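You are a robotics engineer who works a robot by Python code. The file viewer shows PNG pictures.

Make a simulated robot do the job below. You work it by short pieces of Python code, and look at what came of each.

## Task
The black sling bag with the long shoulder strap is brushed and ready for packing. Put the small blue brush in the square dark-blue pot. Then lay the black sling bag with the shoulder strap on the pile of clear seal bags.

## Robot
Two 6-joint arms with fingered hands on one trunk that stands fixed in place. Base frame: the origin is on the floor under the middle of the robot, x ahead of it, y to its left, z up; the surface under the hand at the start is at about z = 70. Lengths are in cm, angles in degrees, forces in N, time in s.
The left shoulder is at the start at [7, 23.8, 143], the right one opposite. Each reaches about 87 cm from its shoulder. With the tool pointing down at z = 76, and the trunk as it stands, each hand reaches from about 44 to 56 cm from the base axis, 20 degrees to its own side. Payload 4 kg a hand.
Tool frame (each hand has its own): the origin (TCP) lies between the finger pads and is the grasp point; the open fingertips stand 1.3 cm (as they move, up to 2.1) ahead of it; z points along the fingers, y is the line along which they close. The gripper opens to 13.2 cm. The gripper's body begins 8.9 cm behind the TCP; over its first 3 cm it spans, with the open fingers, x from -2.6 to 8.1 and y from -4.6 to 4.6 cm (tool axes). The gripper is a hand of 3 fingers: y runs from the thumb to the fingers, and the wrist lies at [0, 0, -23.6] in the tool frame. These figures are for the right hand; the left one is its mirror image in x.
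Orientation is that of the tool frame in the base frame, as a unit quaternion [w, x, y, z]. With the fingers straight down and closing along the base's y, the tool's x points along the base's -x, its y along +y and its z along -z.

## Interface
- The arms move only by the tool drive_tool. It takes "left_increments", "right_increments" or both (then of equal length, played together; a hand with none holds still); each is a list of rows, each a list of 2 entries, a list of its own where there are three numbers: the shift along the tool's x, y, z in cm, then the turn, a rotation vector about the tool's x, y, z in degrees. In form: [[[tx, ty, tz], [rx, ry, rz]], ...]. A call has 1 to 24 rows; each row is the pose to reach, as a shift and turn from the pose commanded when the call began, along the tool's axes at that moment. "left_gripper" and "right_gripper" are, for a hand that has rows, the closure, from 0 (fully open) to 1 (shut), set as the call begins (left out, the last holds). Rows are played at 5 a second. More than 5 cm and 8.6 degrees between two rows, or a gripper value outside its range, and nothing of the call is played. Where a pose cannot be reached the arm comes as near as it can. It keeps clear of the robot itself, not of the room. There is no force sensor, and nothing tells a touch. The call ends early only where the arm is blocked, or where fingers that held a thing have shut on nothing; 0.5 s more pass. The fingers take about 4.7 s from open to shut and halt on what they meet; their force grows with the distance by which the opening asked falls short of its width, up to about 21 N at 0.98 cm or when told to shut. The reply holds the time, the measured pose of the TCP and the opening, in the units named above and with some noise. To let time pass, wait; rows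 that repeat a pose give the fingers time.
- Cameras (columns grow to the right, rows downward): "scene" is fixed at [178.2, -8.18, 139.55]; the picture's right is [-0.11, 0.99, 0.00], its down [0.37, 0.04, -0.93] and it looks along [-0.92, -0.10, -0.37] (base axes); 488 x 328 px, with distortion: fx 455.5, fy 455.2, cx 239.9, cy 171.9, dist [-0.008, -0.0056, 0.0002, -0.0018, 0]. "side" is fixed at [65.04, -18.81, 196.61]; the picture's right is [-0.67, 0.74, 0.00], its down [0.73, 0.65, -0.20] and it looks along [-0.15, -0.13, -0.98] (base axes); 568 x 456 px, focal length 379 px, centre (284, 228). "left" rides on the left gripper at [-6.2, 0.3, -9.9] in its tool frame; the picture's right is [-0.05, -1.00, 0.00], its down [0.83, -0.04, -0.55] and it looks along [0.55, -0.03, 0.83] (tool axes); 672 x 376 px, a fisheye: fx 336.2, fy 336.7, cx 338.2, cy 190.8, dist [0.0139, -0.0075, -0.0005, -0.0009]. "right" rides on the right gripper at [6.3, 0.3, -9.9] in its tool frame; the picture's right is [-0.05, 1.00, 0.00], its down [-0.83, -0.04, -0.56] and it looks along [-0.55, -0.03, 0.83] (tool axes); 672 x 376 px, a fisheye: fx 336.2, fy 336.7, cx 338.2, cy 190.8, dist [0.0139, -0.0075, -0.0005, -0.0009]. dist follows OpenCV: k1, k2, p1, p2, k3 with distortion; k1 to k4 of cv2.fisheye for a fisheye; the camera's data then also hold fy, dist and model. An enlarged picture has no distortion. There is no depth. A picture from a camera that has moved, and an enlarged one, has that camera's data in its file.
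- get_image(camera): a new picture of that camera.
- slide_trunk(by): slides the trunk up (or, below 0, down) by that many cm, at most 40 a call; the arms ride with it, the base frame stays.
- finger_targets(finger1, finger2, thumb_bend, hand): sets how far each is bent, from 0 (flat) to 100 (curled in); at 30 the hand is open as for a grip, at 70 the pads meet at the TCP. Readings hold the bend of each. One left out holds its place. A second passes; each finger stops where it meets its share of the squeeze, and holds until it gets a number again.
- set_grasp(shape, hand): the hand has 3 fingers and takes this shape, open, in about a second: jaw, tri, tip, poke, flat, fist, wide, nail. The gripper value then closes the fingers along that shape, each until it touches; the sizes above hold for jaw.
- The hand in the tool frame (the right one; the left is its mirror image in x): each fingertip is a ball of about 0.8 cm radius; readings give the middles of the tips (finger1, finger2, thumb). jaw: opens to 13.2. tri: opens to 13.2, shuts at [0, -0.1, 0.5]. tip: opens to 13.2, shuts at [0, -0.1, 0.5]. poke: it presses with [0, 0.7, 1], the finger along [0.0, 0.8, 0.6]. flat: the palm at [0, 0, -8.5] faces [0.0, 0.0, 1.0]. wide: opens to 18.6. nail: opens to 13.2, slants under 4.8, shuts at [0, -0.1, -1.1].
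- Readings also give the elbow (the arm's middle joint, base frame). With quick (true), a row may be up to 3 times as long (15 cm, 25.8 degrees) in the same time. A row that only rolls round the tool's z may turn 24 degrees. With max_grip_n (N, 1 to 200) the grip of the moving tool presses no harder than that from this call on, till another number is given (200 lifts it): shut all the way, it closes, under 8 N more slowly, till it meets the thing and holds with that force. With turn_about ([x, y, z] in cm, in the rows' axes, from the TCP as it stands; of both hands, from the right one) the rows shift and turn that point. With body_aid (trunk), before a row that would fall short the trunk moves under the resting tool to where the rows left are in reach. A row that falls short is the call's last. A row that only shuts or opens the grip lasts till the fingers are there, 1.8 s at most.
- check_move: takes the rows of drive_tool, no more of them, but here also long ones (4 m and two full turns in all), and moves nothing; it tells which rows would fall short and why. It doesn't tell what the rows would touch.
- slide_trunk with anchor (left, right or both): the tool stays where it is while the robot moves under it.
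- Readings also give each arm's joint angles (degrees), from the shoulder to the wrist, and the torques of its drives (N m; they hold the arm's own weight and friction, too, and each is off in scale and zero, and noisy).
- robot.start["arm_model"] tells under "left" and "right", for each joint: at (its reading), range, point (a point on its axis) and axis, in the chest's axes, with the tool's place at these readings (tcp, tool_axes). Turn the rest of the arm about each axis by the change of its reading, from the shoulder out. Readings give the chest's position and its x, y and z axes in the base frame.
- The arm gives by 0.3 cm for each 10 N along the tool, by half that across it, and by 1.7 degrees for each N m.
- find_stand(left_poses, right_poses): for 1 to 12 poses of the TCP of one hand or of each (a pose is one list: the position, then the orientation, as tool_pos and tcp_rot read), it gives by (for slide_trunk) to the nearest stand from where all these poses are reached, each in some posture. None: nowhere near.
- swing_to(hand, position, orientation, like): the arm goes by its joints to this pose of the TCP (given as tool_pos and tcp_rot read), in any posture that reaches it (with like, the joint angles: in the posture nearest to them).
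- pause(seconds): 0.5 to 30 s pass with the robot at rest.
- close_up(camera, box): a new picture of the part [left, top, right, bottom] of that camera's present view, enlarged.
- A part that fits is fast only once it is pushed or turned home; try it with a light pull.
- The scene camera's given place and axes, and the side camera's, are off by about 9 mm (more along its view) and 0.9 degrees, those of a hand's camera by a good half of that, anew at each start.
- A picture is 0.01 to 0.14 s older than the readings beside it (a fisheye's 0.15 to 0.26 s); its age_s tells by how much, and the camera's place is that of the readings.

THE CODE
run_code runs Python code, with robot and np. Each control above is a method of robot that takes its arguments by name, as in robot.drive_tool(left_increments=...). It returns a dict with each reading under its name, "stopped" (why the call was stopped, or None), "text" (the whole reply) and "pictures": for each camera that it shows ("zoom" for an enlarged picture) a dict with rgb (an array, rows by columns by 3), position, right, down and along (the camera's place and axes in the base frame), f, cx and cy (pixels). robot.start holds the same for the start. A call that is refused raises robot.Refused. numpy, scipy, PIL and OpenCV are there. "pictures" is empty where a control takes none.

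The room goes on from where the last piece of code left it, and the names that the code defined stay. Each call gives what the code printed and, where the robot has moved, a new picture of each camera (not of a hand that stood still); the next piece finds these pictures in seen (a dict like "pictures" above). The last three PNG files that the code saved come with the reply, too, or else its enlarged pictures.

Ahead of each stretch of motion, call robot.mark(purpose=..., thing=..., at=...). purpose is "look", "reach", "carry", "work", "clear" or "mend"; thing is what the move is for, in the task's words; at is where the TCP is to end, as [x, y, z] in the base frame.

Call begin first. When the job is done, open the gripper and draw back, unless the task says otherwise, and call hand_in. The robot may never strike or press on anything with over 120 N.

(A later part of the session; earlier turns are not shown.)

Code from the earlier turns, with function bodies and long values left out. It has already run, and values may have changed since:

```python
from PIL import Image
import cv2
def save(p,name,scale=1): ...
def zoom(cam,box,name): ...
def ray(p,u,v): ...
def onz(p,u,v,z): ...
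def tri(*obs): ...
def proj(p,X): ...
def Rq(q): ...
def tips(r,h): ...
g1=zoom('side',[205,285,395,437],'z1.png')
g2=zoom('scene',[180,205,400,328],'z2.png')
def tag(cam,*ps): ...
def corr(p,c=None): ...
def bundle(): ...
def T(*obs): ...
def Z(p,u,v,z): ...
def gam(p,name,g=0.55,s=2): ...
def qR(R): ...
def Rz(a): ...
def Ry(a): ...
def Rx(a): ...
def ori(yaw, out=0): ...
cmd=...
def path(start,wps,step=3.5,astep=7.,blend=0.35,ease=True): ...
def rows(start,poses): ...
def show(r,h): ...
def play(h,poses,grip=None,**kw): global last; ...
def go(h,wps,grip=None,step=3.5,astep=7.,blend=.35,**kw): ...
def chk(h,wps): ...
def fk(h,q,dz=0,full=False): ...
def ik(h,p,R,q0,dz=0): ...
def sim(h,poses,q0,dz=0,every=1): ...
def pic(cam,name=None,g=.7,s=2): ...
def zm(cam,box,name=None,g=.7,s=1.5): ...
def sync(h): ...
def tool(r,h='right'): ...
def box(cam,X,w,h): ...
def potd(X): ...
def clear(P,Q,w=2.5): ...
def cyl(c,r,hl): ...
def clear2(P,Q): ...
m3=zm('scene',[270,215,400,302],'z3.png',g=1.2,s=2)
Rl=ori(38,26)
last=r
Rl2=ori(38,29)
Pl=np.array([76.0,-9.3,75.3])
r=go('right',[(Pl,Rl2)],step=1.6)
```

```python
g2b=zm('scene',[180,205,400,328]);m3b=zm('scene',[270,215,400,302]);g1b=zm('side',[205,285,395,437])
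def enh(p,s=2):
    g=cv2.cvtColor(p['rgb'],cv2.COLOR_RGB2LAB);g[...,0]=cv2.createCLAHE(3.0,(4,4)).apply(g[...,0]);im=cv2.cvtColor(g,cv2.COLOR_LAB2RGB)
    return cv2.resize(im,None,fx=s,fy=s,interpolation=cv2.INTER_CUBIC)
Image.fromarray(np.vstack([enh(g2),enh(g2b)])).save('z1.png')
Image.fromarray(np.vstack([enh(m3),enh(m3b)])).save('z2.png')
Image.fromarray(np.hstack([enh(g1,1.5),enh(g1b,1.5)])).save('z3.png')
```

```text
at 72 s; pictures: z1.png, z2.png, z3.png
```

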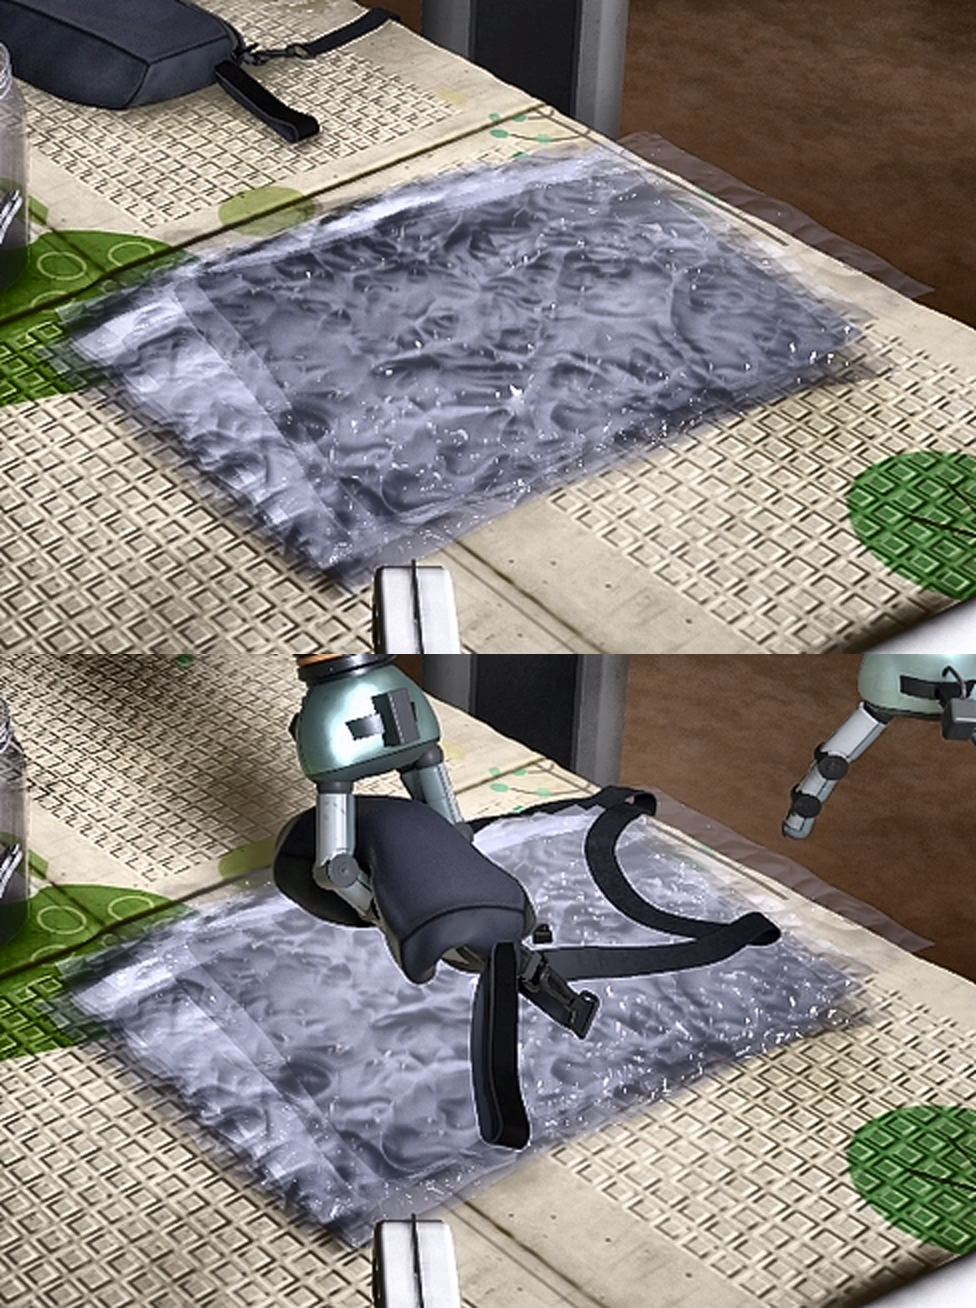

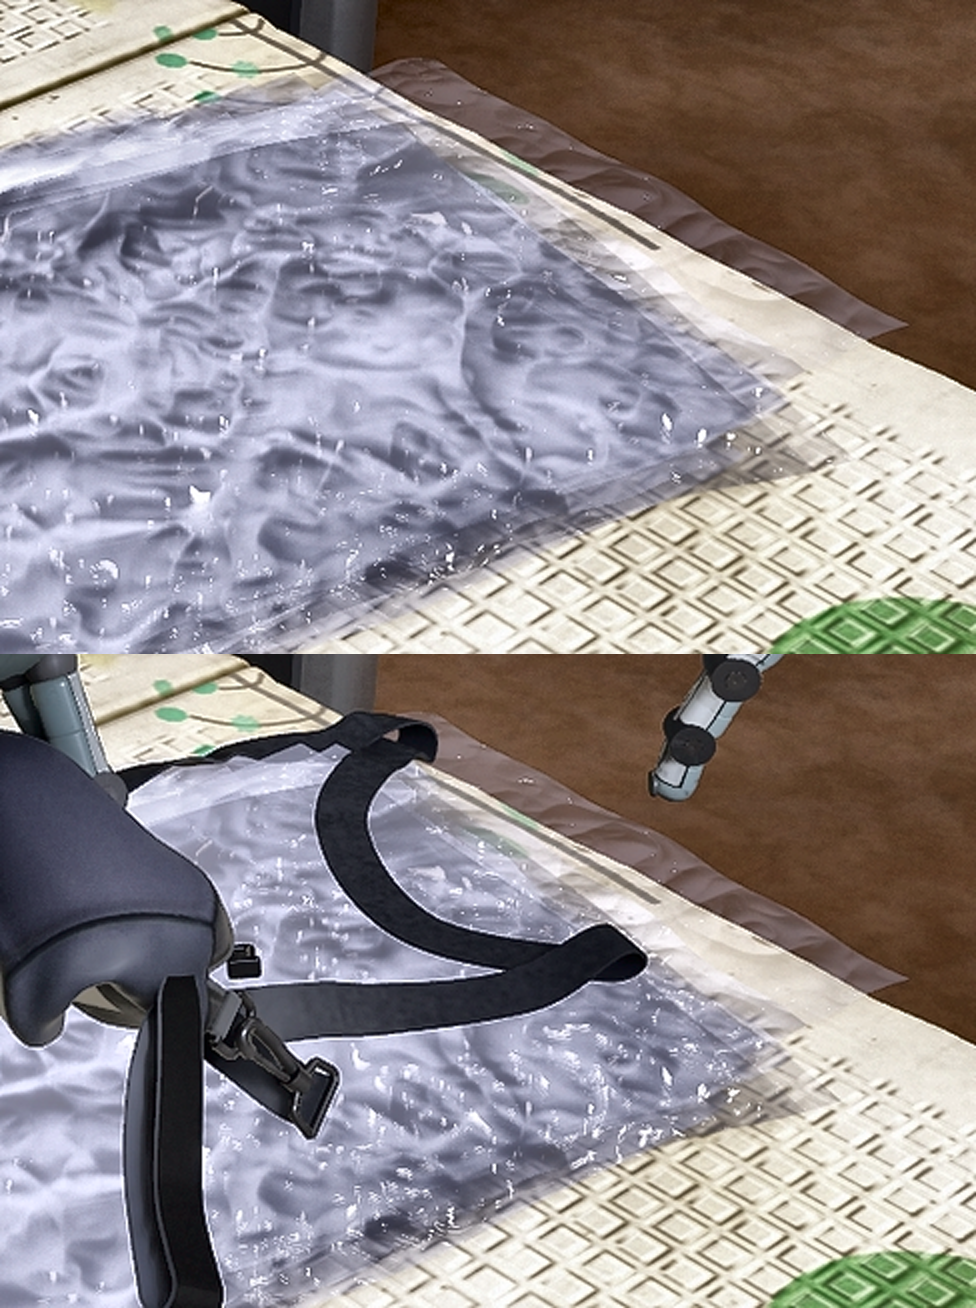

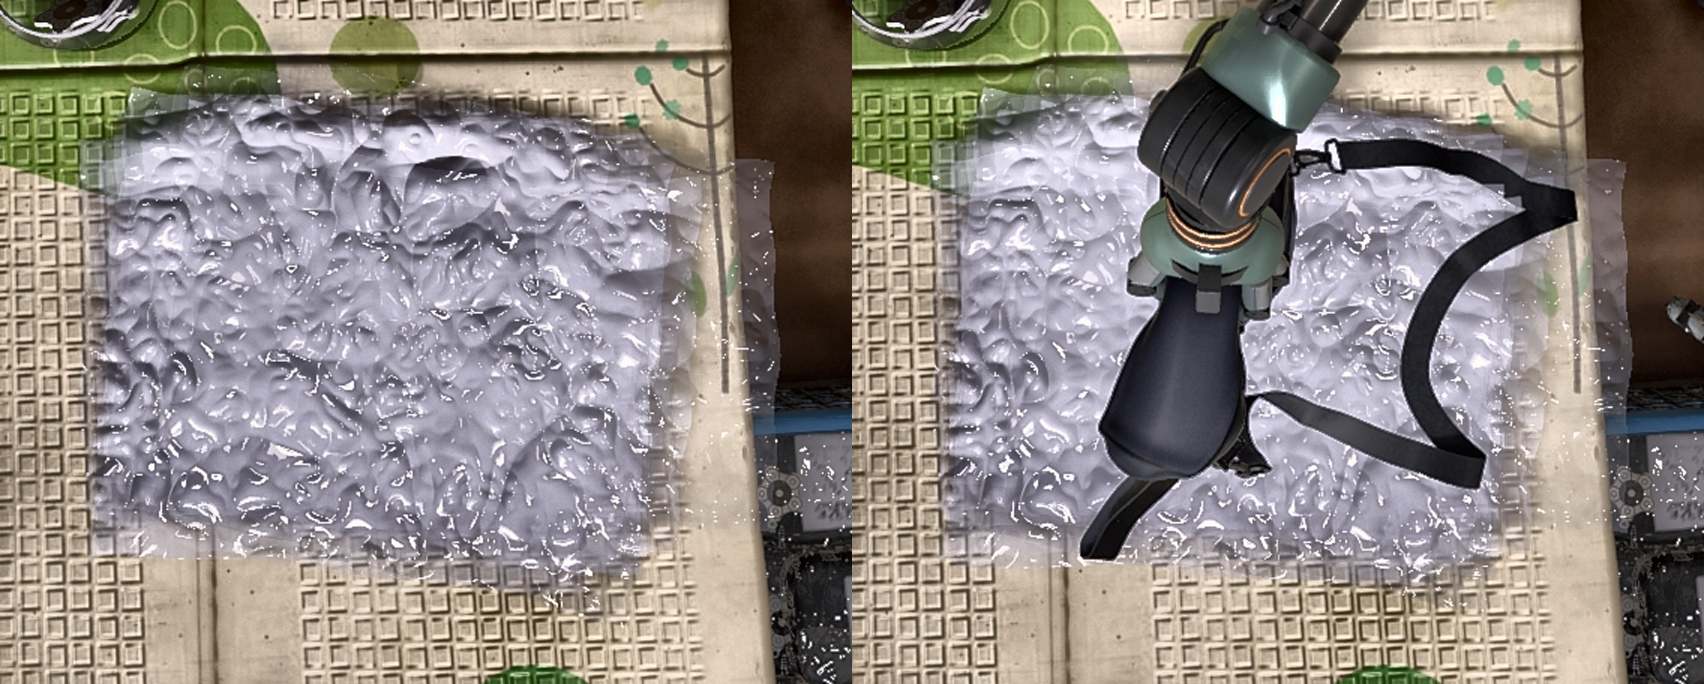

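```python
robot.mark(purpose='clear',thing='black sling bag',at=[62,-17,94])
r=play('right',[(cmd['right'][0]+[-.3,.3,-.3],Rl2)],grip=0.0,max_grip_n=200)
d1=zm('scene',[205,180,385,310],'z1.png',s=2);d2=zm('side',[225,295,375,420],'z2.png',g=.6,s=2)
```

```text
t 72.2 stopped None pos [75.88, -8.98, 74.69] rot [0.233, -0.316, 0.916, 0.083] w 11.5 bend [28.0, 32.0, 36.0] tips [[1.21, 7.72, 0.29], [-1.18, 7.01, 0.66], [-0.02, -7.72, 0.17]] q [57.1, -7.3, 0.0, 32.6, 12.4, -65.9, -125.4] tau [18.9, -1.27, 0.73, 6.4, 0.19, 0.35, -0.01] chest [0.38, -0.01, 113.42]
at 73 s; pictures: scene, right, side, z1.png, z2.png
```

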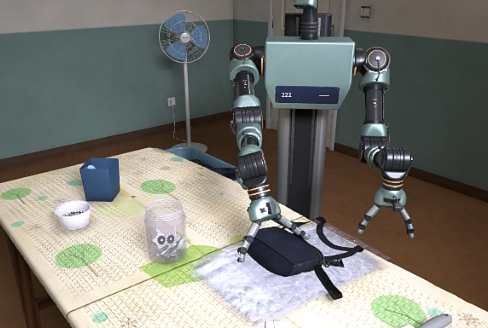

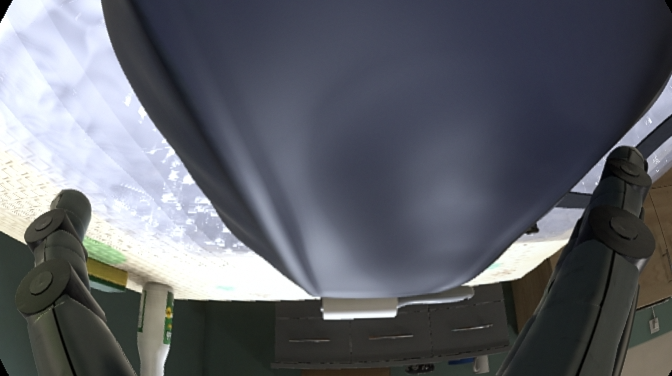

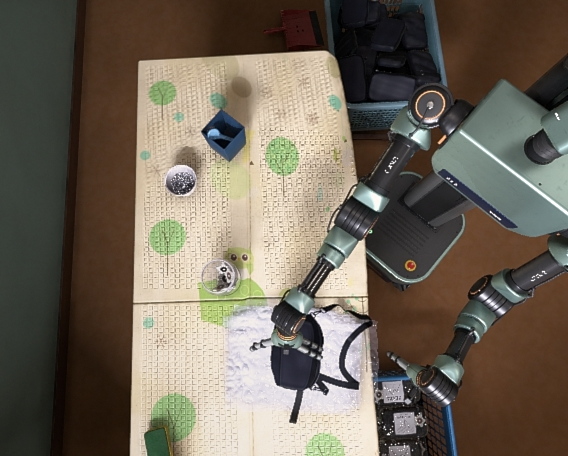

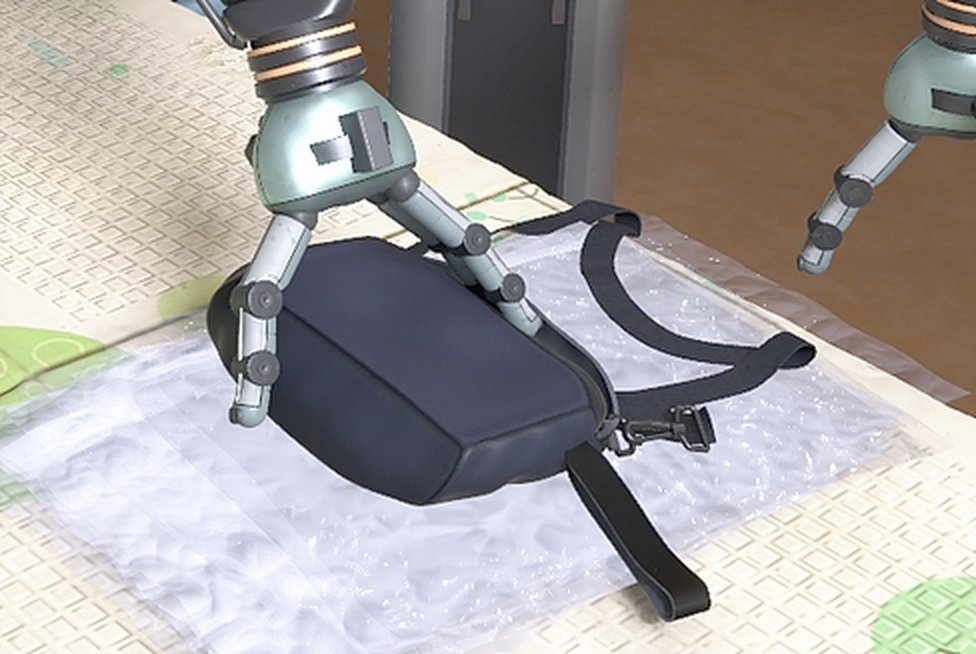

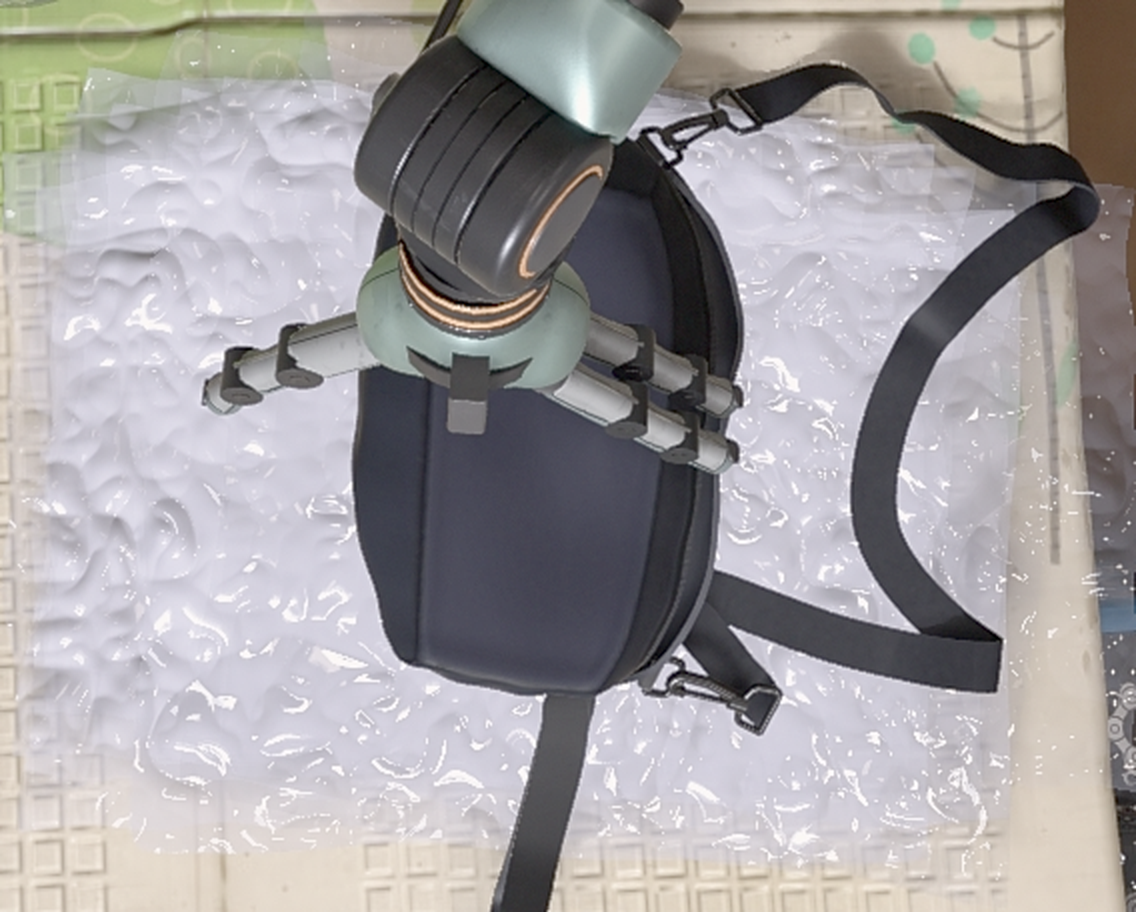

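```python
p0=cmd['right'][0]
wp=[(p0+[-1.5,.3,7],Rl2),([62,-17,94],ori(30,32))]
sim('right',path(cmd['right'],wp),last['right_joint angles'],-29.5,every=4)
r=go('right',wp,step=3)
g2b=zm('scene',[180,205,400,328]);m3b=zm('scene',[270,215,400,302]);g1b=zm('side',[205,285,395,437])
Image.fromarray(np.vstack([enh(g2),enh(g2b)])).save('z1.png')
Image.fromarray(np.vstack([enh(m3),enh(m3b)])).save('z2.png')
Image.fromarray(np.hstack([enh(g1,1.5),enh(g1b,1.5)])).save('z3.png')
```

```text
0 [75.4 -8.9 76.6] [  55.   -8.    0.   39.   11.  -70. -124.] 0.0
4 [ 69.3 -12.   86.8] [  44.   -7.    0.   78.   10.  -96. -118.] 0.0
8 [ 62. -17.  94.] [  39.   -1.    0.  104.   16. -114. -109.] 0.0
t 75.8 stopped None pos [62.21, -17.19, 93.86] rot [0.264, -0.25, 0.929, 0.073] w 18.61 bend [2.0, 0.0, 0.0] tips [[1.25, 10.24, -1.37], [-1.24, 10.27, -1.17], [0.05, -10.21, -1.65]] q [39.6, -0.6, 0.0, 103.4, 16.3, -113.8, -109.3] tau [15.24, 0.44, 0.5, 4.04, 0.24, 0.38, 0.01] chest [0.33, -0.04, 113.42]
at 76 s; pictures: scene, right, side, z1.png, z2.png, z3.png
```

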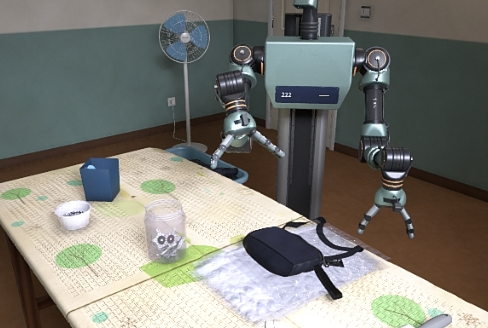

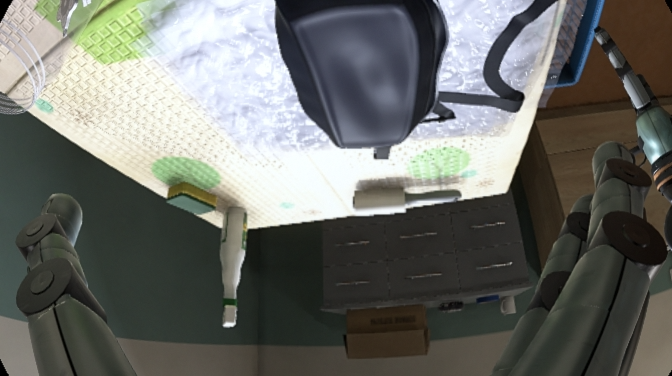

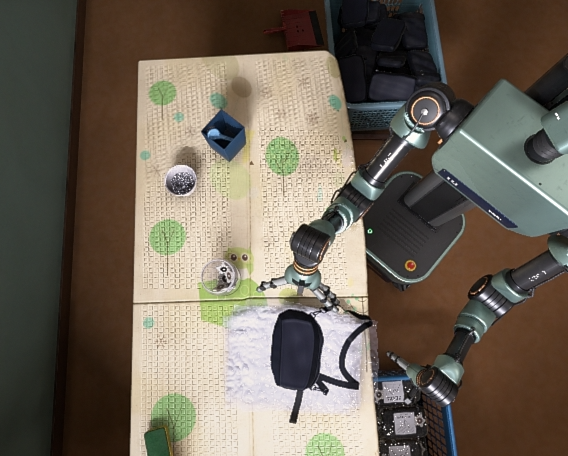

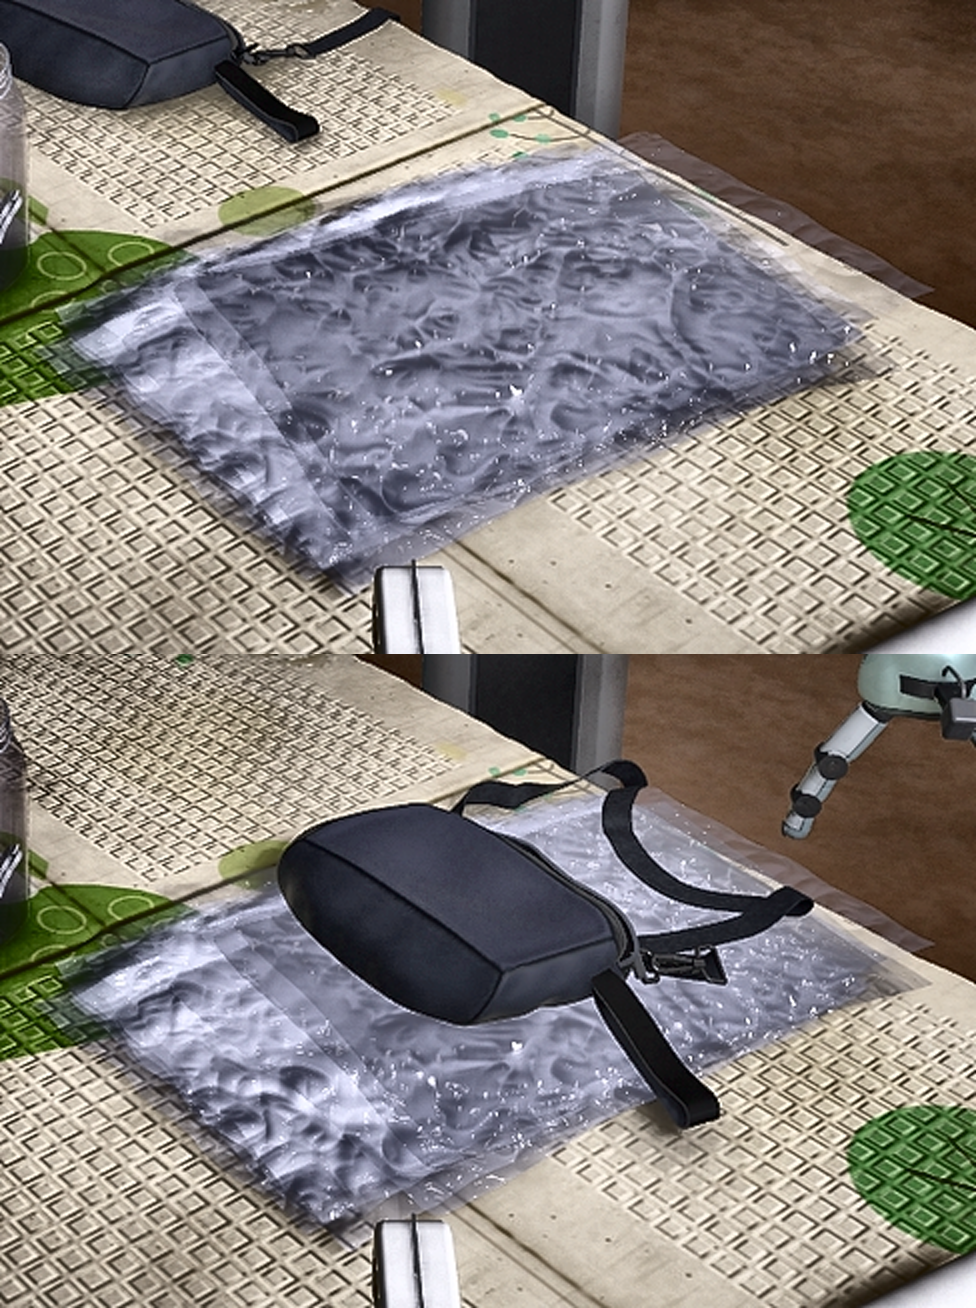

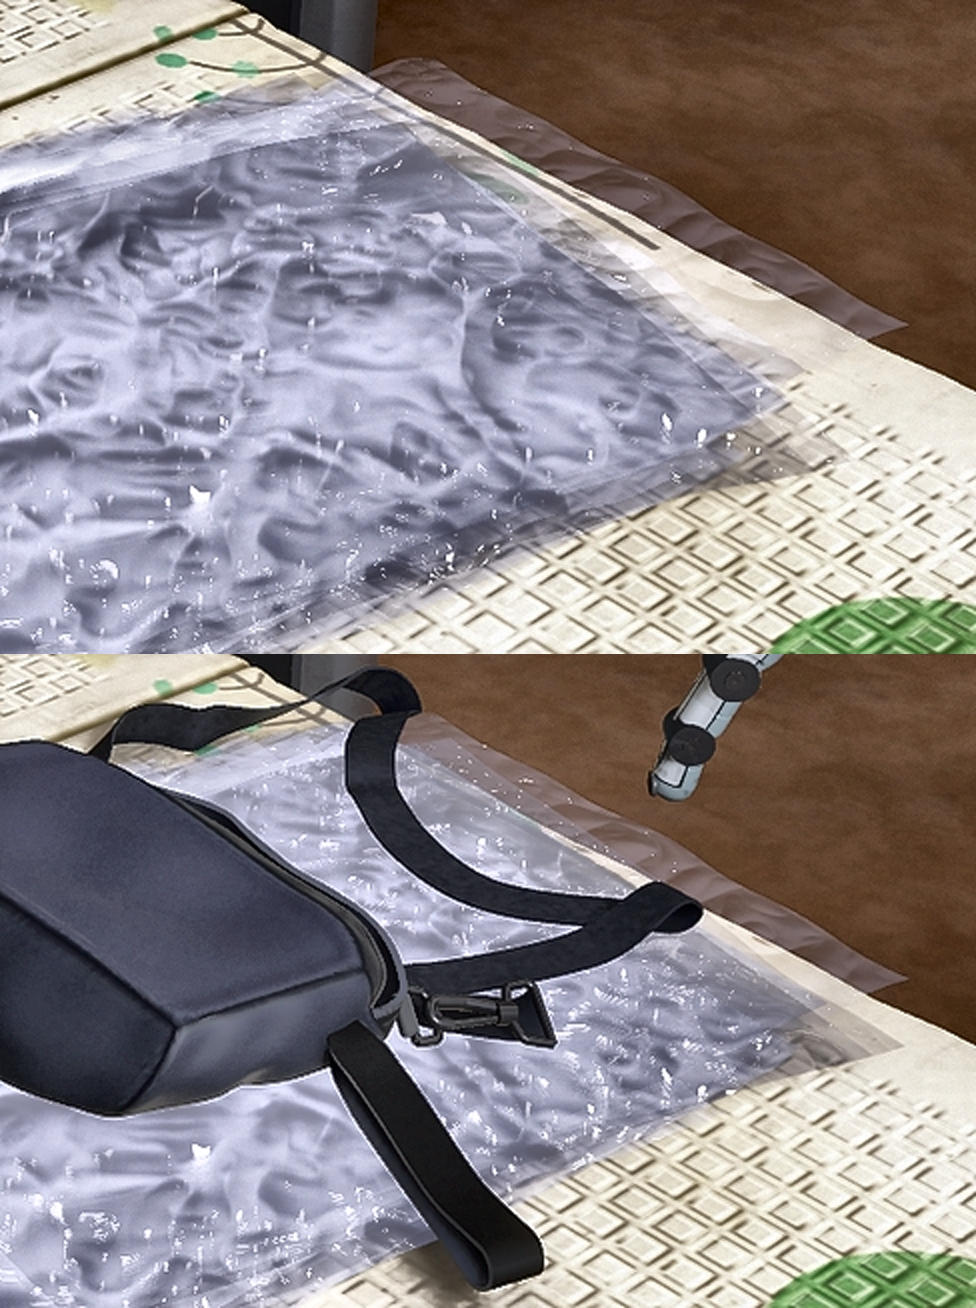

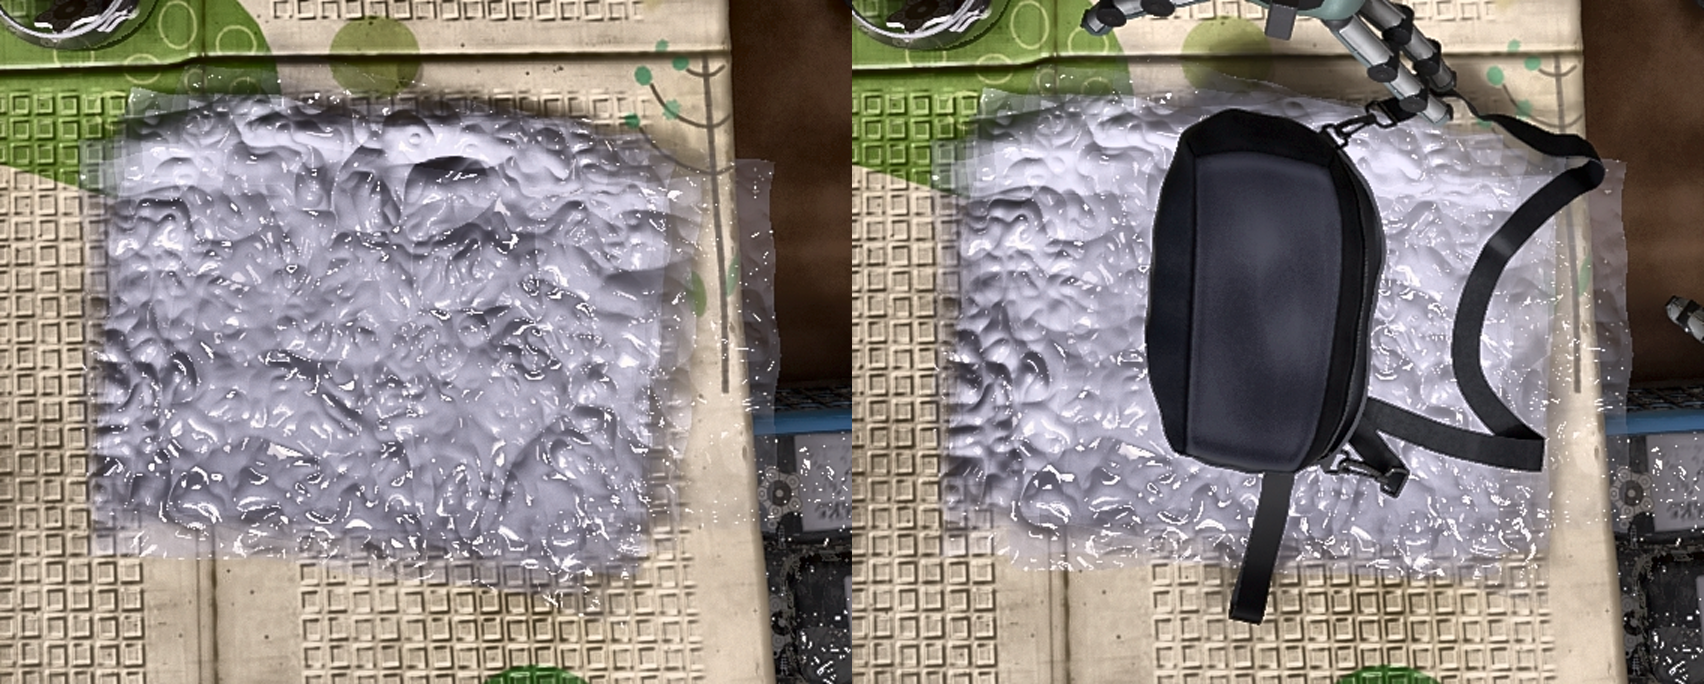

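```python
for nm,p,A,B in[('c1',m3,(850,468),(905,394)),('c2',m3,(783,398),(828,349)),('c3',g2,(175,290),(215,284)),('c4',g2,(345,565),(410,546))]:
    X=Z(p,A[0]/2,A[1]/2,72.2);Y=Z(p,B[0]/2,B[1]/2,72.2);print(nm,X,Y,Y-X,np.linalg.norm(Y-X))
E1=np.array([.743,.669,0]);E2=np.array([-.669,.743,0]);C0=np.array([76.76,-6.22,0])
def rect(p,z=72.2,s=20,ur=(-25,32),vr=(-19,21)):
    q=corr(p);U,V=np.meshgrid(np.arange(ur[0],ur[1],1/s),np.arange(vr[0],vr[1],1/s))
    X=C0+U[...,None]*E2+V[...,None]*E1+[0,0,z]-q['position']
    c=np.stack([X@q['right'],X@q['down'],X@q['along']],-1)
    return cv2.remap(p['rgb'],(q['cx']+q['f']*c[...,0]/c[...,2]).astype(np.float32),(q['cy']+q['f']*c[...,1]/c[...,2]).astype(np.float32),cv2.INTER_CUBIC)
def avg(cam,box,n=6):
    ps=[zm(cam,box) for i in range(n)];p=dict(ps[0]);p['rgb']=np.mean([x['rgb'] for x in ps],0).astype(np.uint8);return p
g2c=avg('scene',[180,205,400,328])
Image.fromarray(enh({'rgb':rect(g2)},1)).save('z1.png');Image.fromarray(enh({'rgb':rect(g2c)},1)).save('z2.png')
A=rect(g2).astype(float).mean(2);B=rect(g2c).astype(float).mean(2);D=np.log((B+5)/(A+5));D-=np.median(D)
Image.fromarray(np.clip(128+600*D,0,255).astype(np.uint8)).save('z3.png')
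```

```text
c1 [80.75 18.08 72.2 ] [76.18 20.79 72.2 ] [-4.57  2.71  0.  ] 5.3100747983184045
c2 [76.82 16.57 72.2 ] [73.61 18.67 72.2 ] [-3.21  2.1   0.  ] 3.8356473325964076
c3 [ 76.   -23.86  72.2 ] [ 75.12 -21.53  72.2 ] [-0.88  2.33  0.  ] 2.487456792994837
c4 [ 99.38 -12.12  72.2 ] [97.68 -8.98 72.2 ] [-1.69  3.14  0.  ] 3.566044623800544
at 76 s; pictures: z1.png, z2.png, z3.png
```

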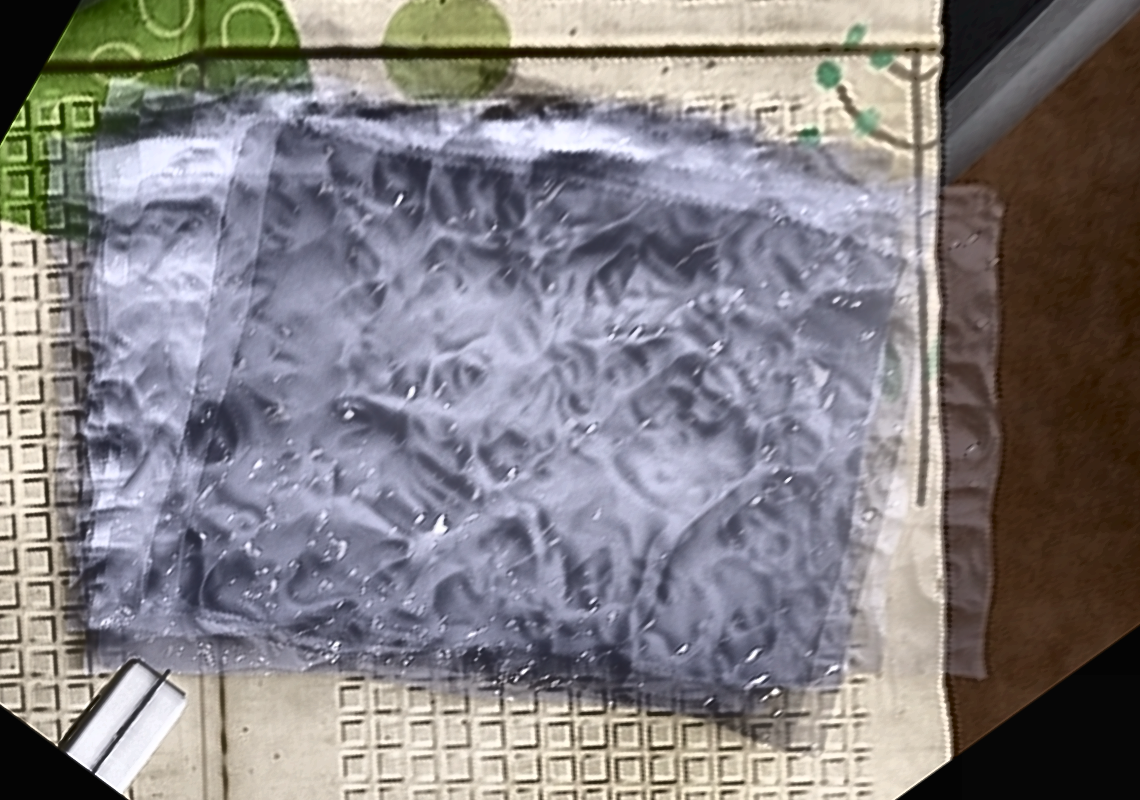

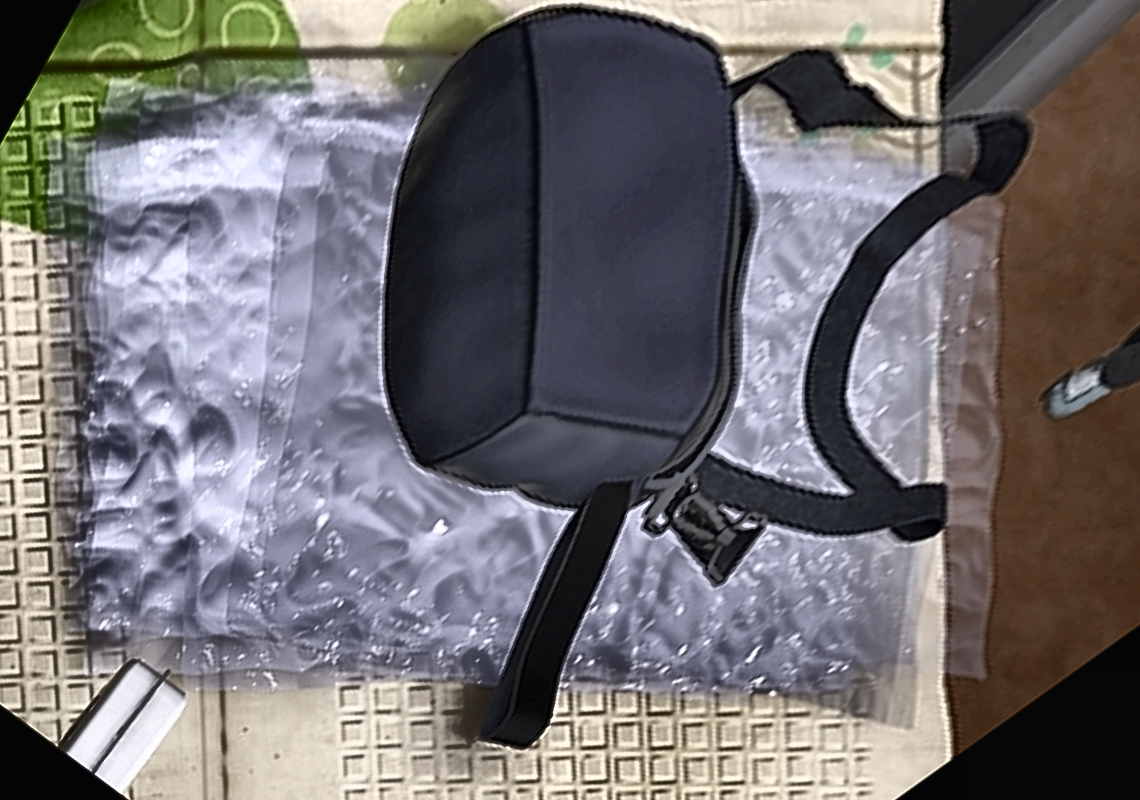

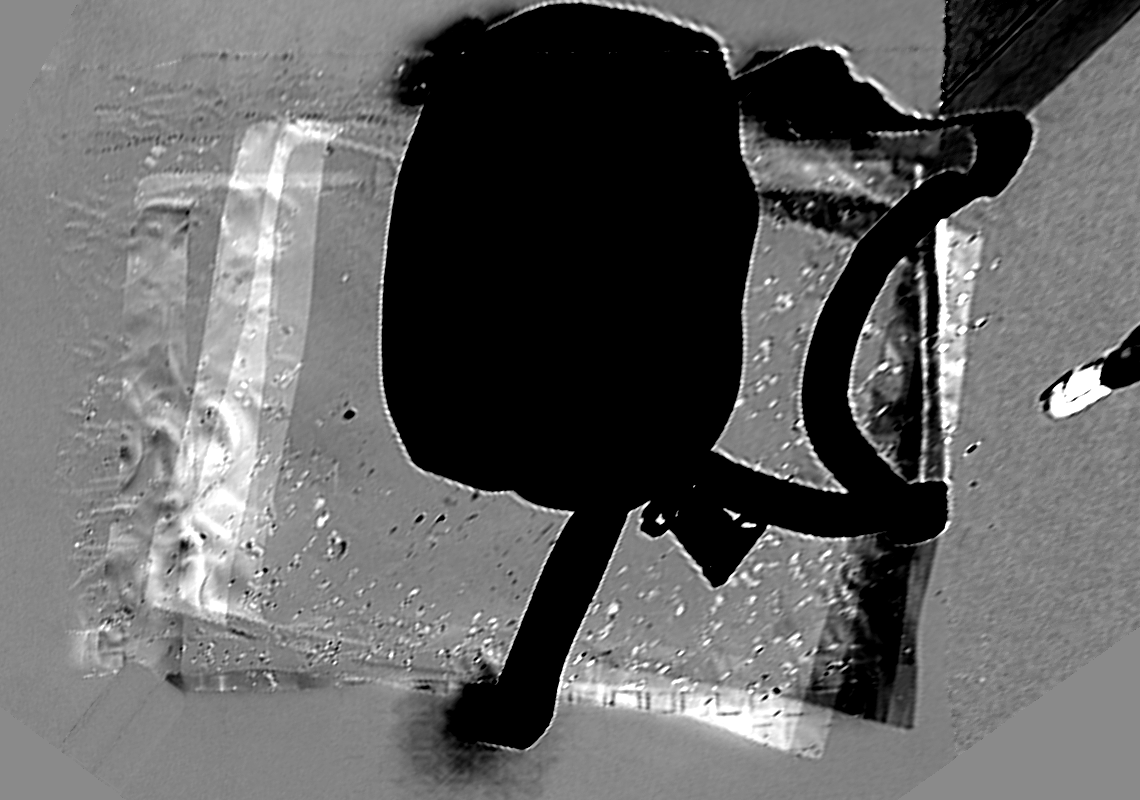

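```python
robot.mark(purpose='clear',thing='black sling bag',at=[62.2,-17.2,108.9])
r=robot.slide_trunk(by=15);last=r;show(r,'right');print(r['left_tool_pos'])
zm('side',[180,95,275,171],'z1.png',g=.6,s=1.5);zm('side',[205,270,405,437],'z2.png',s=1.5);zm('scene',[40,140,420,328],'z3.png',s=2);
```

```text
t 78.2 stopped None pos [62.24, -17.13, 108.79] rot [0.264, -0.25, 0.929, 0.073] w 18.61 bend [2.0, 0.0, 0.0] tips [[1.25, 10.24, -1.37], [-1.24, 10.27, -1.17], [0.05, -10.21, -1.65]] q [39.4, -0.5, 0.0, 103.5, 16.3, -113.7, -109.3] tau [15.39, -0.03, 0.1, 4.73, 0.22, 0.26, 0.01] chest [0.47, -0.03, 128.44]
[54.45, 23.79, 85.4]
at 78 s; pictures: scene, right, left, side, z1.png, z2.png, z3.png
```

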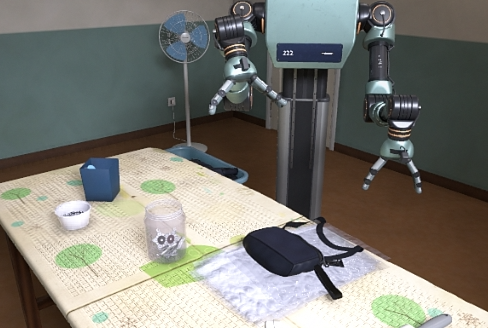

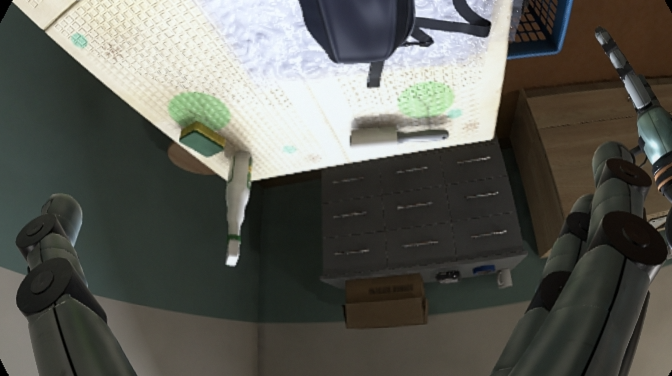

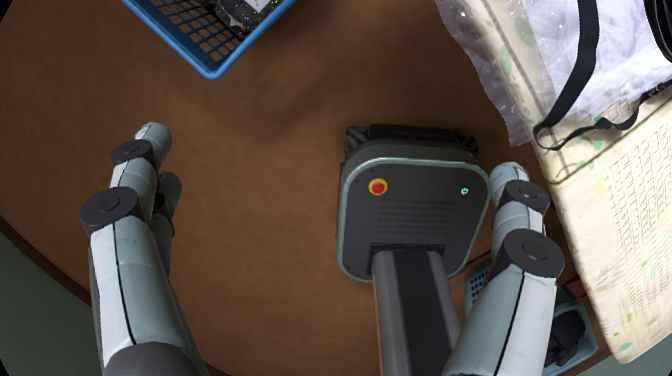

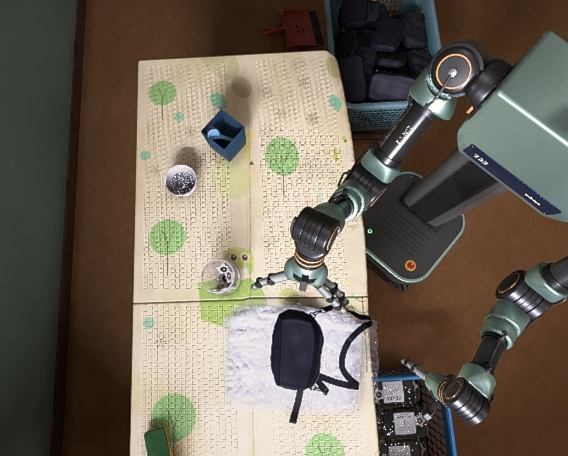

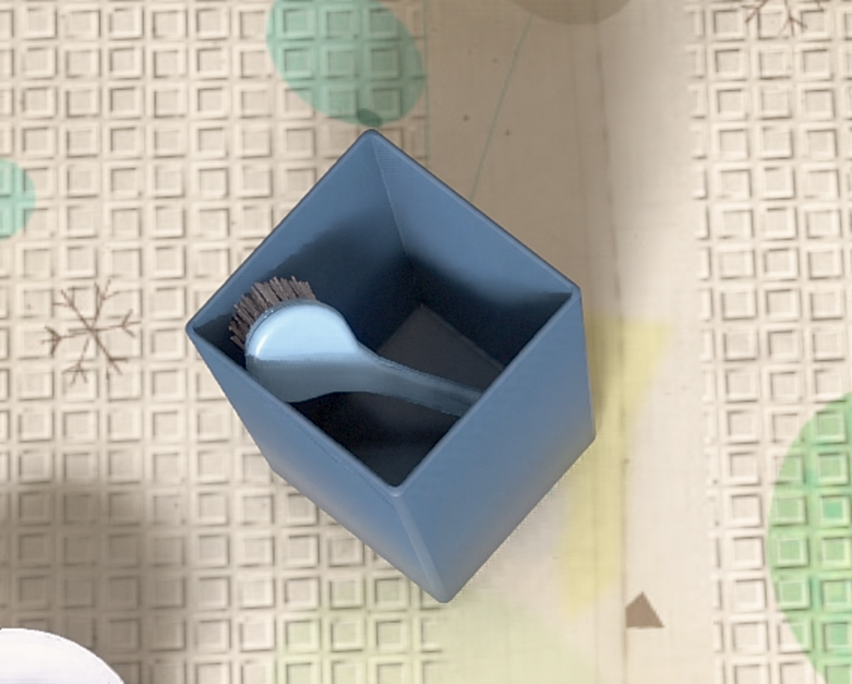

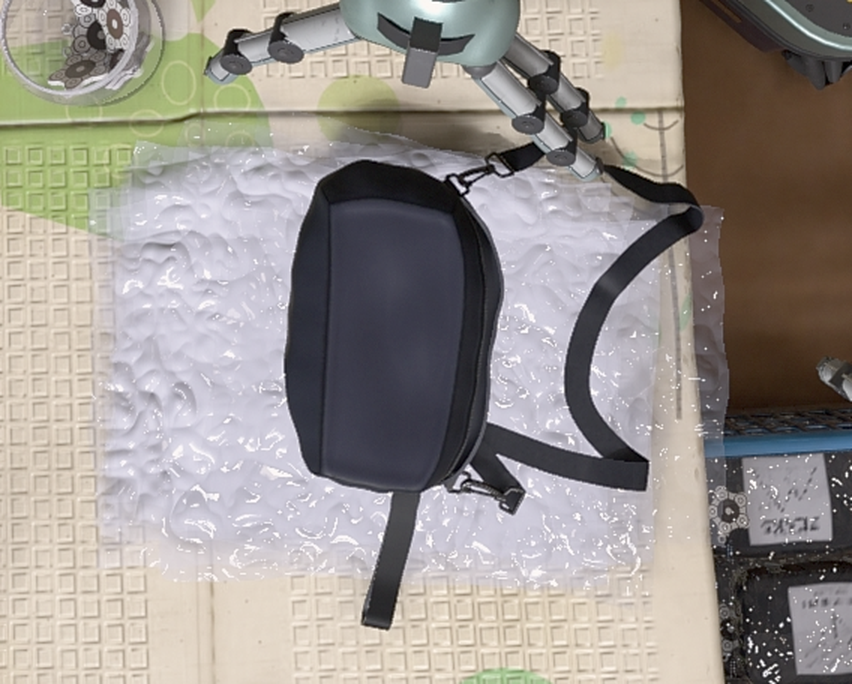

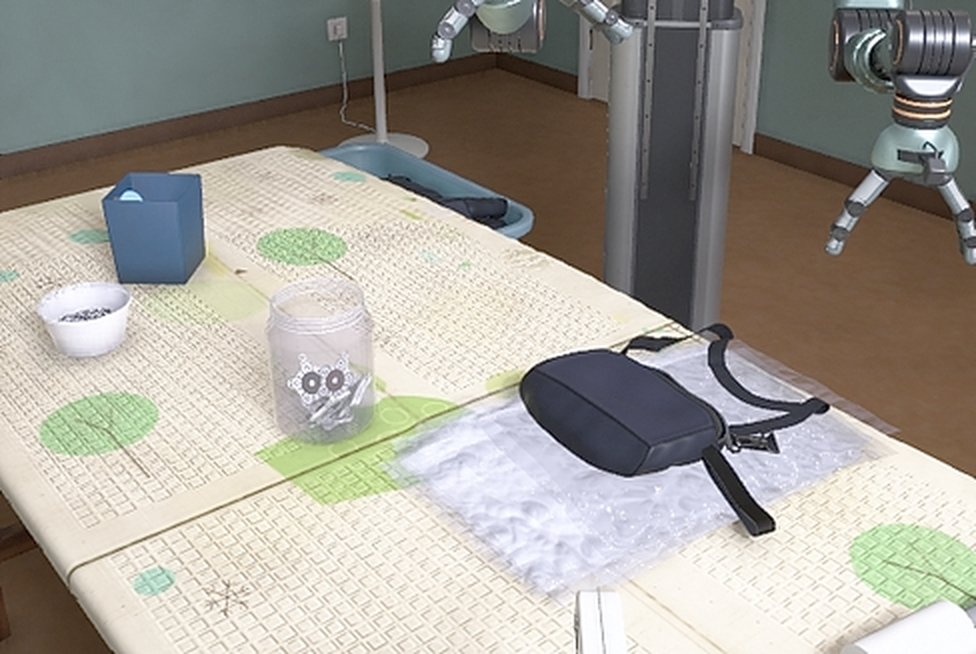

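Request:
hand_in()

```text
Handed in.
```

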